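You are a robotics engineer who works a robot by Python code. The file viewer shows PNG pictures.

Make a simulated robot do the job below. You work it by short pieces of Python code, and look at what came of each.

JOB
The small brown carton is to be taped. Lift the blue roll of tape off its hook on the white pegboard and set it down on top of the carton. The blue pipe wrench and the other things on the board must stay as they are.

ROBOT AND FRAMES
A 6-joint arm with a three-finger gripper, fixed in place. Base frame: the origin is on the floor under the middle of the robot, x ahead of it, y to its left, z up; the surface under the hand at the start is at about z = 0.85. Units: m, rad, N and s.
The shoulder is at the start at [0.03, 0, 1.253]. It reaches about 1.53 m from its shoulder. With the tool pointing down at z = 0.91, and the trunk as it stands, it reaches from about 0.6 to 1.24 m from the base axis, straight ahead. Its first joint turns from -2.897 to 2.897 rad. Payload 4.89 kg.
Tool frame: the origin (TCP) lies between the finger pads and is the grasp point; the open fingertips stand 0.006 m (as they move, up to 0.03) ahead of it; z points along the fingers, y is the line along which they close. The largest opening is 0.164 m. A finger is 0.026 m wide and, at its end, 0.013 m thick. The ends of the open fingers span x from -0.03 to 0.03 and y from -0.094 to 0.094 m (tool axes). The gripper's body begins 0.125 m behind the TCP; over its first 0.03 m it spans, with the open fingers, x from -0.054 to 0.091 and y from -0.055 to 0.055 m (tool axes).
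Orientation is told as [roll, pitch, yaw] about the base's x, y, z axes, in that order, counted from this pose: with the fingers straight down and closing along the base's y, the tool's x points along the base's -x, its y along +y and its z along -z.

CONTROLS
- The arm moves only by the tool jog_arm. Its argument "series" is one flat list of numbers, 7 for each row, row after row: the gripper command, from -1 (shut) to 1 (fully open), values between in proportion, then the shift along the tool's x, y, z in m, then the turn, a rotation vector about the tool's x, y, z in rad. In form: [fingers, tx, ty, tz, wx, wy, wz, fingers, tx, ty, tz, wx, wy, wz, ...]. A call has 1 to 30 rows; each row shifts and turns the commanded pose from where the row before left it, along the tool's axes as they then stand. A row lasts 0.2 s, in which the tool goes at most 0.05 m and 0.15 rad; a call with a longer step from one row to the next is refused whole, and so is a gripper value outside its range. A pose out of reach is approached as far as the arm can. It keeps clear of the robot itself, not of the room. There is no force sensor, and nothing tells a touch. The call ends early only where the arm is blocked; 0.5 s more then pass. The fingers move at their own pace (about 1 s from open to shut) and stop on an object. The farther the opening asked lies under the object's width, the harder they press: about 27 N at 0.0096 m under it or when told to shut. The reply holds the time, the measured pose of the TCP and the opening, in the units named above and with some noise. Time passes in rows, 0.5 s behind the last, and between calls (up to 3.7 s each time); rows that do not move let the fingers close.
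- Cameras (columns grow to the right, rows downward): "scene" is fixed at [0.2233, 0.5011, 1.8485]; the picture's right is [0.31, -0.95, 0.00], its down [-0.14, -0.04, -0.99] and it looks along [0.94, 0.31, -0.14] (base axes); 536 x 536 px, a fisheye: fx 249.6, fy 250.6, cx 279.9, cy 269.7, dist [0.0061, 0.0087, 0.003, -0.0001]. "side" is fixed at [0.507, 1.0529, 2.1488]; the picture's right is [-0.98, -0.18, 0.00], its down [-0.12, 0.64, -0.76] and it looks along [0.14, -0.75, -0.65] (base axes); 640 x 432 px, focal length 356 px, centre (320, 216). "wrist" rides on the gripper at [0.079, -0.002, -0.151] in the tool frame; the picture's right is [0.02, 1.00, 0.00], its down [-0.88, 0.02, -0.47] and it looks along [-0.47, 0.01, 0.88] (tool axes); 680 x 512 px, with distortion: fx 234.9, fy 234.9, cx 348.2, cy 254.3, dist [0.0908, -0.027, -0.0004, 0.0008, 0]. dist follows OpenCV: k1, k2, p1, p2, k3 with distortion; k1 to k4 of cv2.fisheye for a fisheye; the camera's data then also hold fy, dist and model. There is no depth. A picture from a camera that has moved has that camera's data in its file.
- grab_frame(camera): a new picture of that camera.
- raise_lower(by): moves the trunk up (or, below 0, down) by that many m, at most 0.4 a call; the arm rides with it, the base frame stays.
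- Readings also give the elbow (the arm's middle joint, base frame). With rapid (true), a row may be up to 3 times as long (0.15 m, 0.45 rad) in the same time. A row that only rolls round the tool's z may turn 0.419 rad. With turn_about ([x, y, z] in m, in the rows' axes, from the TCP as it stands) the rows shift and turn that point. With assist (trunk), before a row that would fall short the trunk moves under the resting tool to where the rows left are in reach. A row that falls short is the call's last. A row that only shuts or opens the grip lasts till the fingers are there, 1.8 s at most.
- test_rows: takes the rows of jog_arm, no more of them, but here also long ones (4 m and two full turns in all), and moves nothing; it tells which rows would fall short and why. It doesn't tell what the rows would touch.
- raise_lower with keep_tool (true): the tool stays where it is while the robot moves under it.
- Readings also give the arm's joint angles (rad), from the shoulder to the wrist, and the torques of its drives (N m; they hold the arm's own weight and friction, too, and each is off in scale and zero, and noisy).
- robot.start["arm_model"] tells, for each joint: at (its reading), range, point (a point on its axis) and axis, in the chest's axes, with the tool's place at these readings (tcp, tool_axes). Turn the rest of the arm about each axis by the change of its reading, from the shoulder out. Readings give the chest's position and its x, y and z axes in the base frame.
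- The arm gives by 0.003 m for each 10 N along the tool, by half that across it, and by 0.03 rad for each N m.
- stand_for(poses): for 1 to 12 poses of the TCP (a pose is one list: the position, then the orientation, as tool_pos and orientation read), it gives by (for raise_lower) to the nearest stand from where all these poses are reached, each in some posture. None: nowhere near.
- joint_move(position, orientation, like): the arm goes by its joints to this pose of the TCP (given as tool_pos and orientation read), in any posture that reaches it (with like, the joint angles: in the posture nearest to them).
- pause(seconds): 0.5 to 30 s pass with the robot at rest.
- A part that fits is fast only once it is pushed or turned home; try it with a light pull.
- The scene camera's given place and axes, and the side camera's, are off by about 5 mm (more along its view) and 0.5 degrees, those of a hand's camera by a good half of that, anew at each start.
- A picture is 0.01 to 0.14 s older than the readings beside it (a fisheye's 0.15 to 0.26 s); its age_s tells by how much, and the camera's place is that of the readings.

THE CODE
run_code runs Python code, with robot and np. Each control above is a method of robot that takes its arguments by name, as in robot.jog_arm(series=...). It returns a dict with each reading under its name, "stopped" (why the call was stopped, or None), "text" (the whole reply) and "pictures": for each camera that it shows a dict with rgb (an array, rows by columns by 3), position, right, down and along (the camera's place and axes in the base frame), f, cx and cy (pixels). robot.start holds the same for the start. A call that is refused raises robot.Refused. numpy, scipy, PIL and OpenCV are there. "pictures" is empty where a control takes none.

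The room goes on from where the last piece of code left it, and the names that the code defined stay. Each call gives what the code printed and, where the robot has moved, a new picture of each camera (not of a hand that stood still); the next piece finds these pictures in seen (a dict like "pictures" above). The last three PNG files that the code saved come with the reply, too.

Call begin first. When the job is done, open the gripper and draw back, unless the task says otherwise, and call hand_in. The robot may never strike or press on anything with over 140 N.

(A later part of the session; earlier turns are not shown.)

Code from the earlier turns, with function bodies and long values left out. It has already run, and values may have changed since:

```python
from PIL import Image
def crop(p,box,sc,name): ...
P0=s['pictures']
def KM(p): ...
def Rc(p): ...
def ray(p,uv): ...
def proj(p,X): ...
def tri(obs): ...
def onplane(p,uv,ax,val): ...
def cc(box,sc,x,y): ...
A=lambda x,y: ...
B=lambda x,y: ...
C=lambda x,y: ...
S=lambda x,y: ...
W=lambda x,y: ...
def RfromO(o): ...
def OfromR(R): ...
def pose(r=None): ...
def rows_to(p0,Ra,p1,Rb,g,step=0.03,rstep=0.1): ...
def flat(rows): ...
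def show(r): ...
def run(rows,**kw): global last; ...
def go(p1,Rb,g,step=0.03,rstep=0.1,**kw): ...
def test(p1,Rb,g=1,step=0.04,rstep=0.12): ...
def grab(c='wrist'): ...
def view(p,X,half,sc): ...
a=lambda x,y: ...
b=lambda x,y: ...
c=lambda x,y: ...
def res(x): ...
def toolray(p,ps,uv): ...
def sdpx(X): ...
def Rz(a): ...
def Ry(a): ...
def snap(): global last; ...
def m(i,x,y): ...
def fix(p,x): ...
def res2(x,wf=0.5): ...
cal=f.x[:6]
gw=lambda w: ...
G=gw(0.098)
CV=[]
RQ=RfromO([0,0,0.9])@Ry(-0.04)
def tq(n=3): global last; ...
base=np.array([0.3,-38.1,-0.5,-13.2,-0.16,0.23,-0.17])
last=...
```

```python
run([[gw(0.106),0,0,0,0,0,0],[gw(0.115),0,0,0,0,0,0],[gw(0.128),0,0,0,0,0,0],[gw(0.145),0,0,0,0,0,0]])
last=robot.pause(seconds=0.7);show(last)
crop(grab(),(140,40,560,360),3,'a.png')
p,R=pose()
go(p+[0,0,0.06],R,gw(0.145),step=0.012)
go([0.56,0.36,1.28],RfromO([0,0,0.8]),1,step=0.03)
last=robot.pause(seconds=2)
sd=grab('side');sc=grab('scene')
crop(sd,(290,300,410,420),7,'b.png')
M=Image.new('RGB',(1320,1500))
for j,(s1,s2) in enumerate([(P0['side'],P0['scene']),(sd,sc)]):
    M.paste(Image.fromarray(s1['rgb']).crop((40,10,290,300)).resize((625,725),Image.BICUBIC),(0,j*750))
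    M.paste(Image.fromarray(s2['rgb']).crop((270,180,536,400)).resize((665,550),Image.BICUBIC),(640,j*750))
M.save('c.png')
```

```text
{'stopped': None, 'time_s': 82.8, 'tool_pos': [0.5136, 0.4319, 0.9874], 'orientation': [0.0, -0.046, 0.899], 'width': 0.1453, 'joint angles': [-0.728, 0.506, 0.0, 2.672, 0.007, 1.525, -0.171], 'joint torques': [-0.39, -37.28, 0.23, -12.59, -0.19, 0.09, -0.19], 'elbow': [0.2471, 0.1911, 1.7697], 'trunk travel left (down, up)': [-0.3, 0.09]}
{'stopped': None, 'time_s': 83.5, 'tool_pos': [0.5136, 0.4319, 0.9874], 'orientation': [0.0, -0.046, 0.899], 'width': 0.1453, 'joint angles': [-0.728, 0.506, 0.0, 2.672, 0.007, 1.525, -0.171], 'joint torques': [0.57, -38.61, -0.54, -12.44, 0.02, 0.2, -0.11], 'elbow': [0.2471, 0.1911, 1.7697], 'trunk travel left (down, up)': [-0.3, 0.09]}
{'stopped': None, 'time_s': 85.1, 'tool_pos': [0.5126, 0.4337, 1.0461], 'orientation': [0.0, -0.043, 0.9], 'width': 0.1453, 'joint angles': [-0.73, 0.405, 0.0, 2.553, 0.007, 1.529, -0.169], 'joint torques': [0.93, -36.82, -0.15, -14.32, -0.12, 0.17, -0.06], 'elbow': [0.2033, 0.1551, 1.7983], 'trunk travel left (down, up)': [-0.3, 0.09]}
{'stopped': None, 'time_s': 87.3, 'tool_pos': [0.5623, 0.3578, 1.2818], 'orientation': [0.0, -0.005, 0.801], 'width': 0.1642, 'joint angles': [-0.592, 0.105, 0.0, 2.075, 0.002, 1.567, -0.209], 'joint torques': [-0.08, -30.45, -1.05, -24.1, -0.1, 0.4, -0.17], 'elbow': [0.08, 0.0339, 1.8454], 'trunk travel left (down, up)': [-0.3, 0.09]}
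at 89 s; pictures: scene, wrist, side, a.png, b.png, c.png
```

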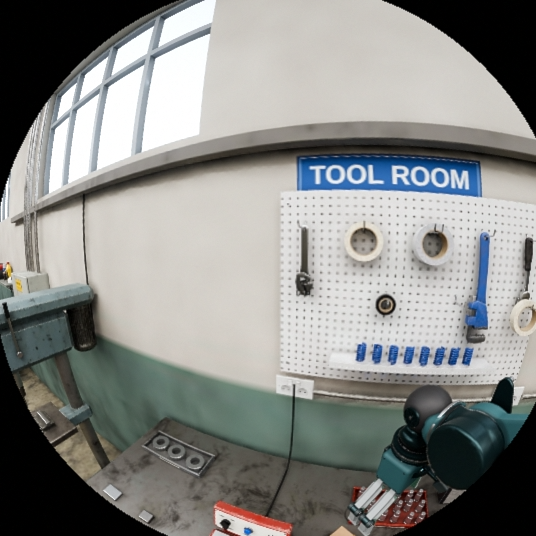

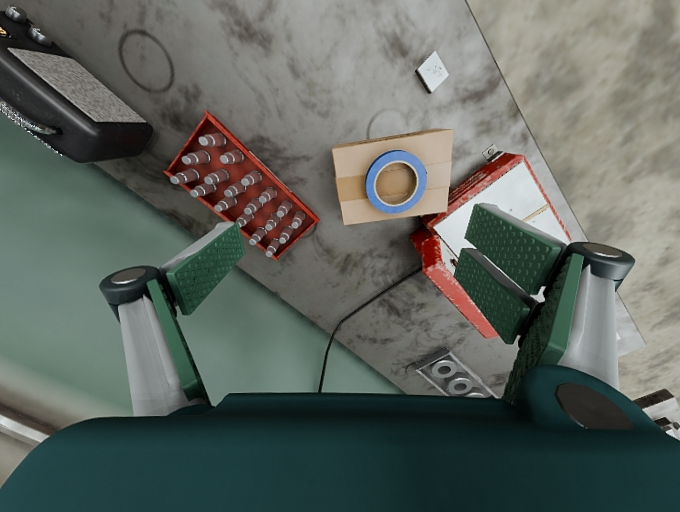

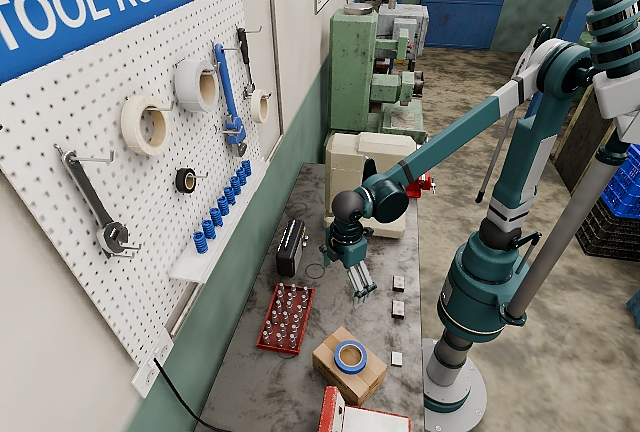

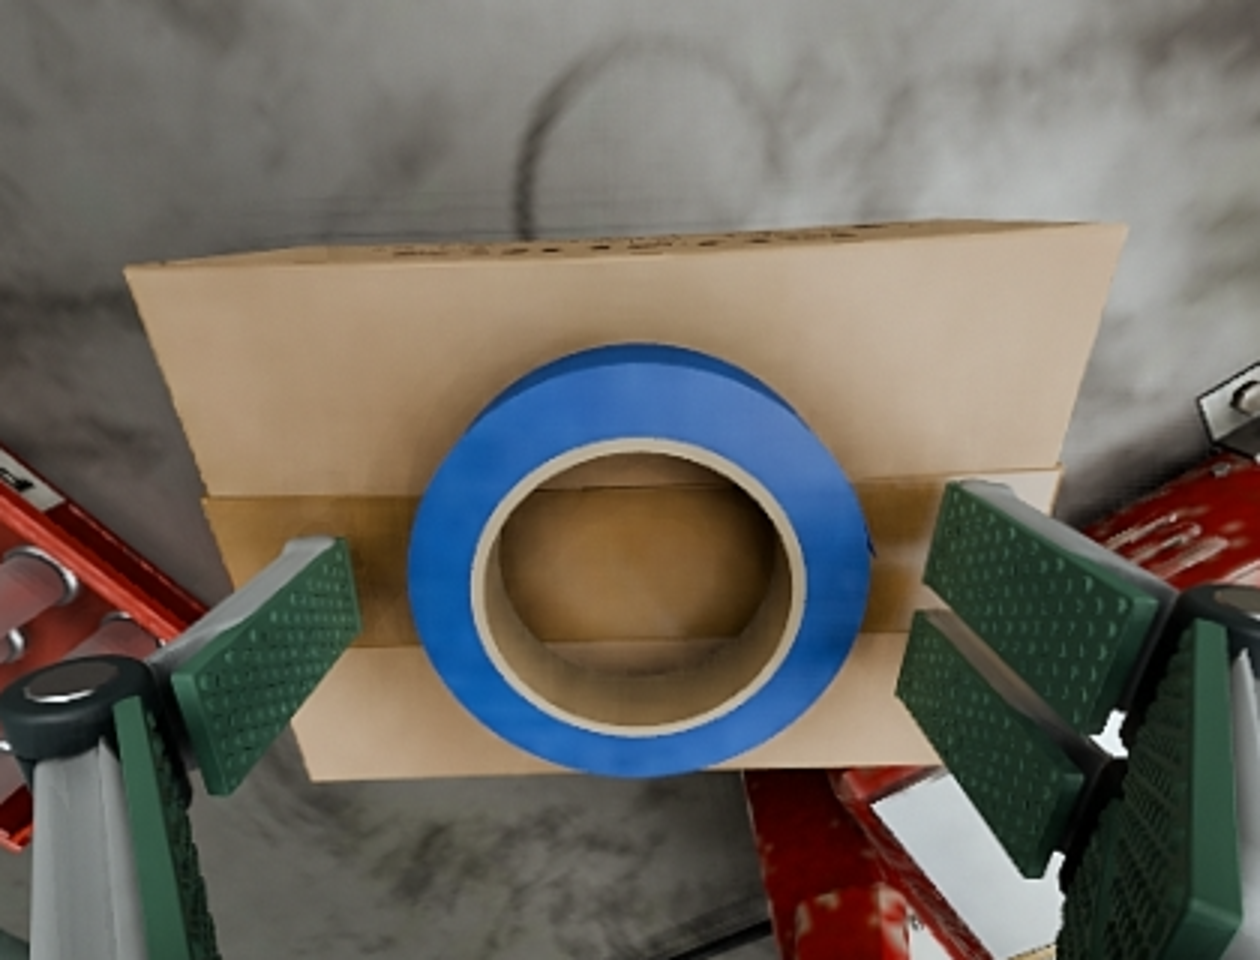

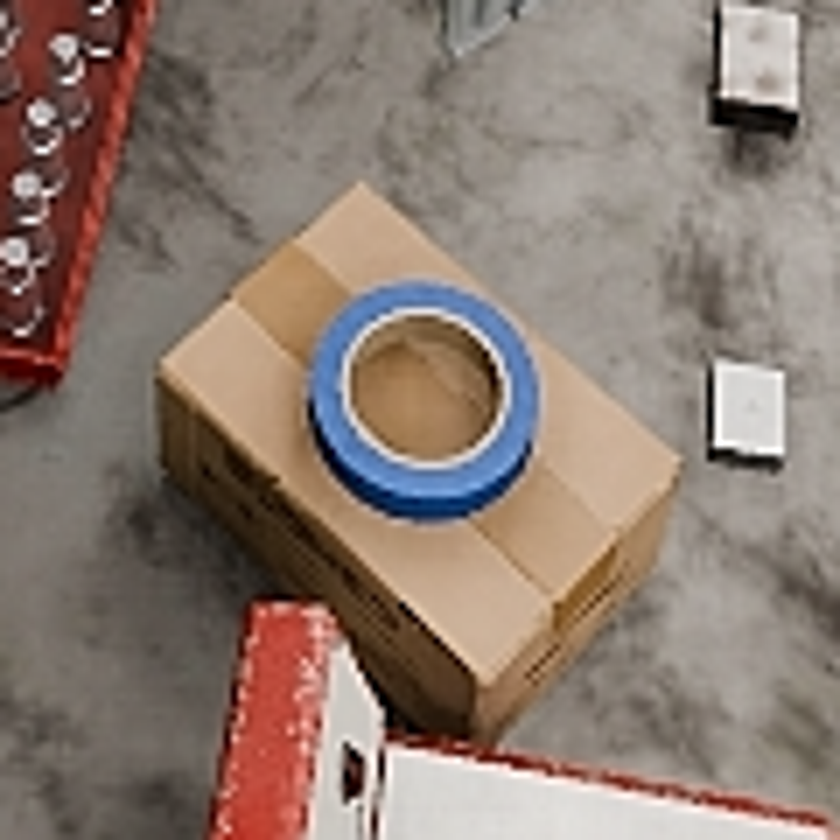

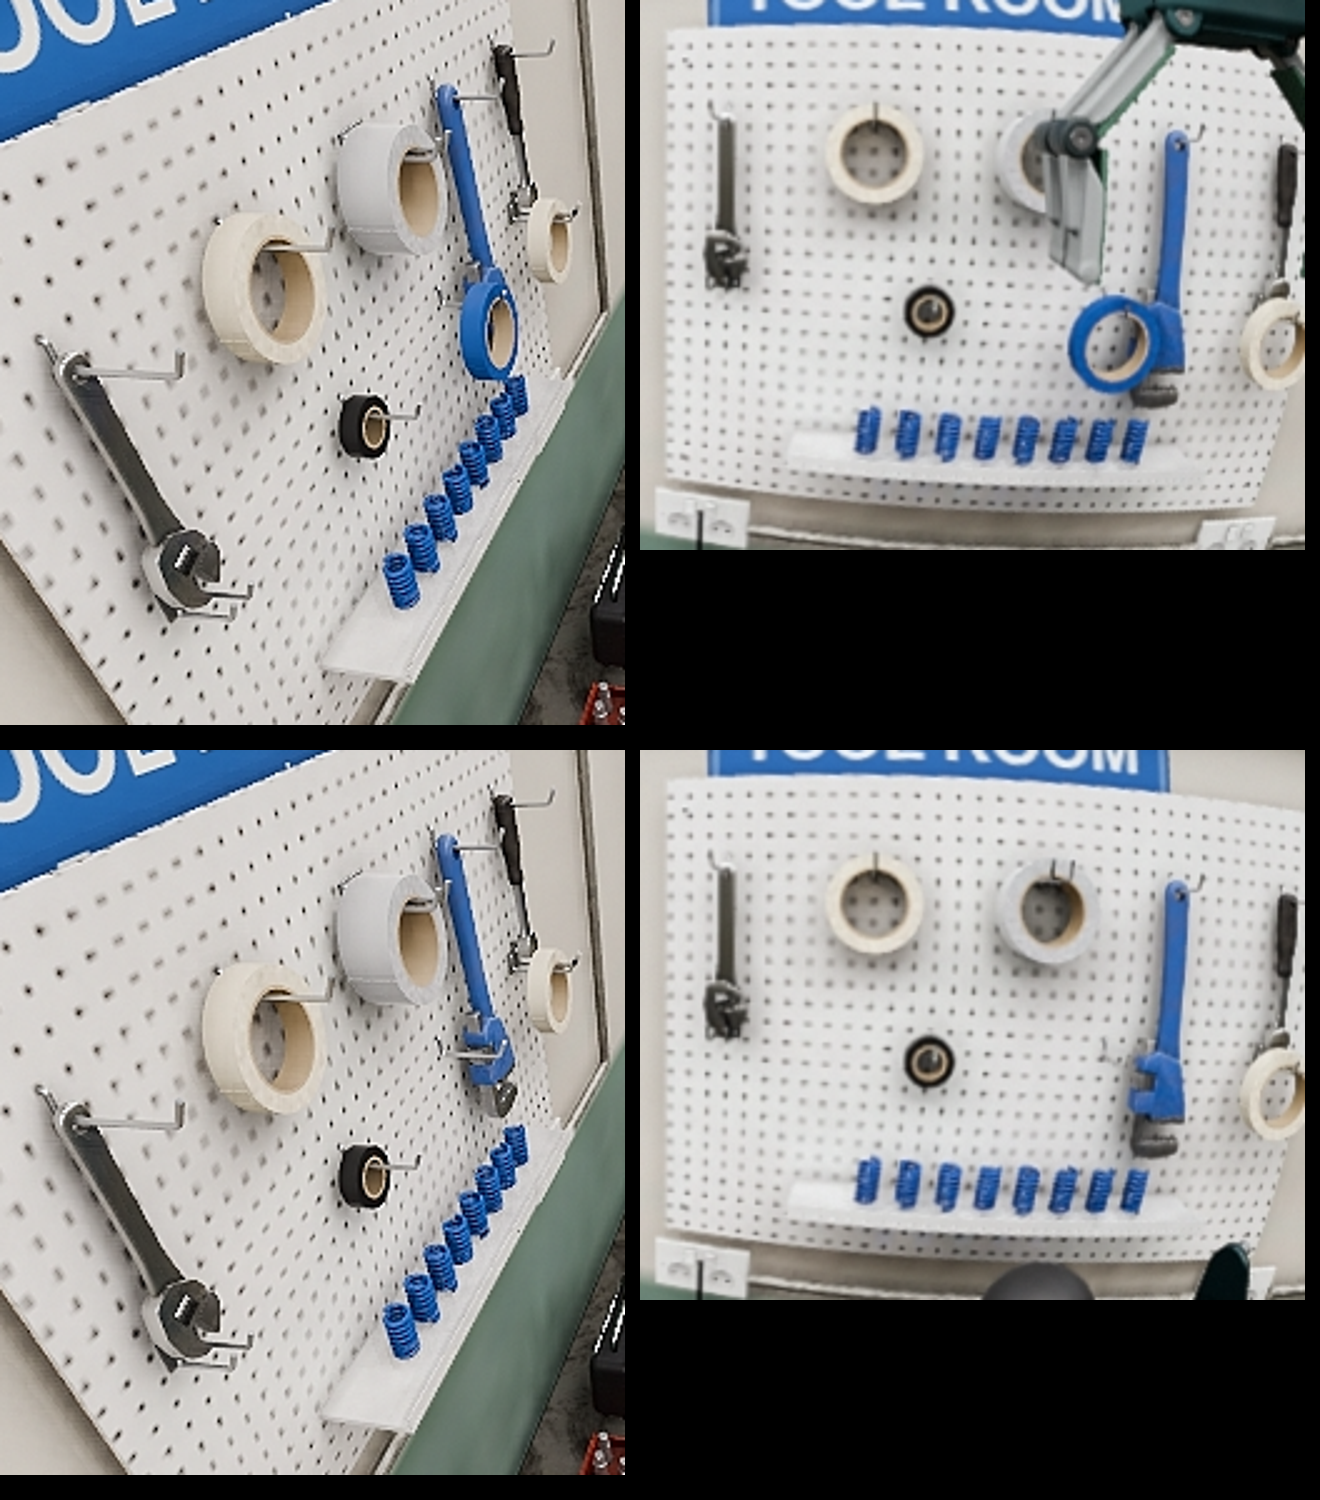

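Request:
hand_in()

```text
Handed in.
```

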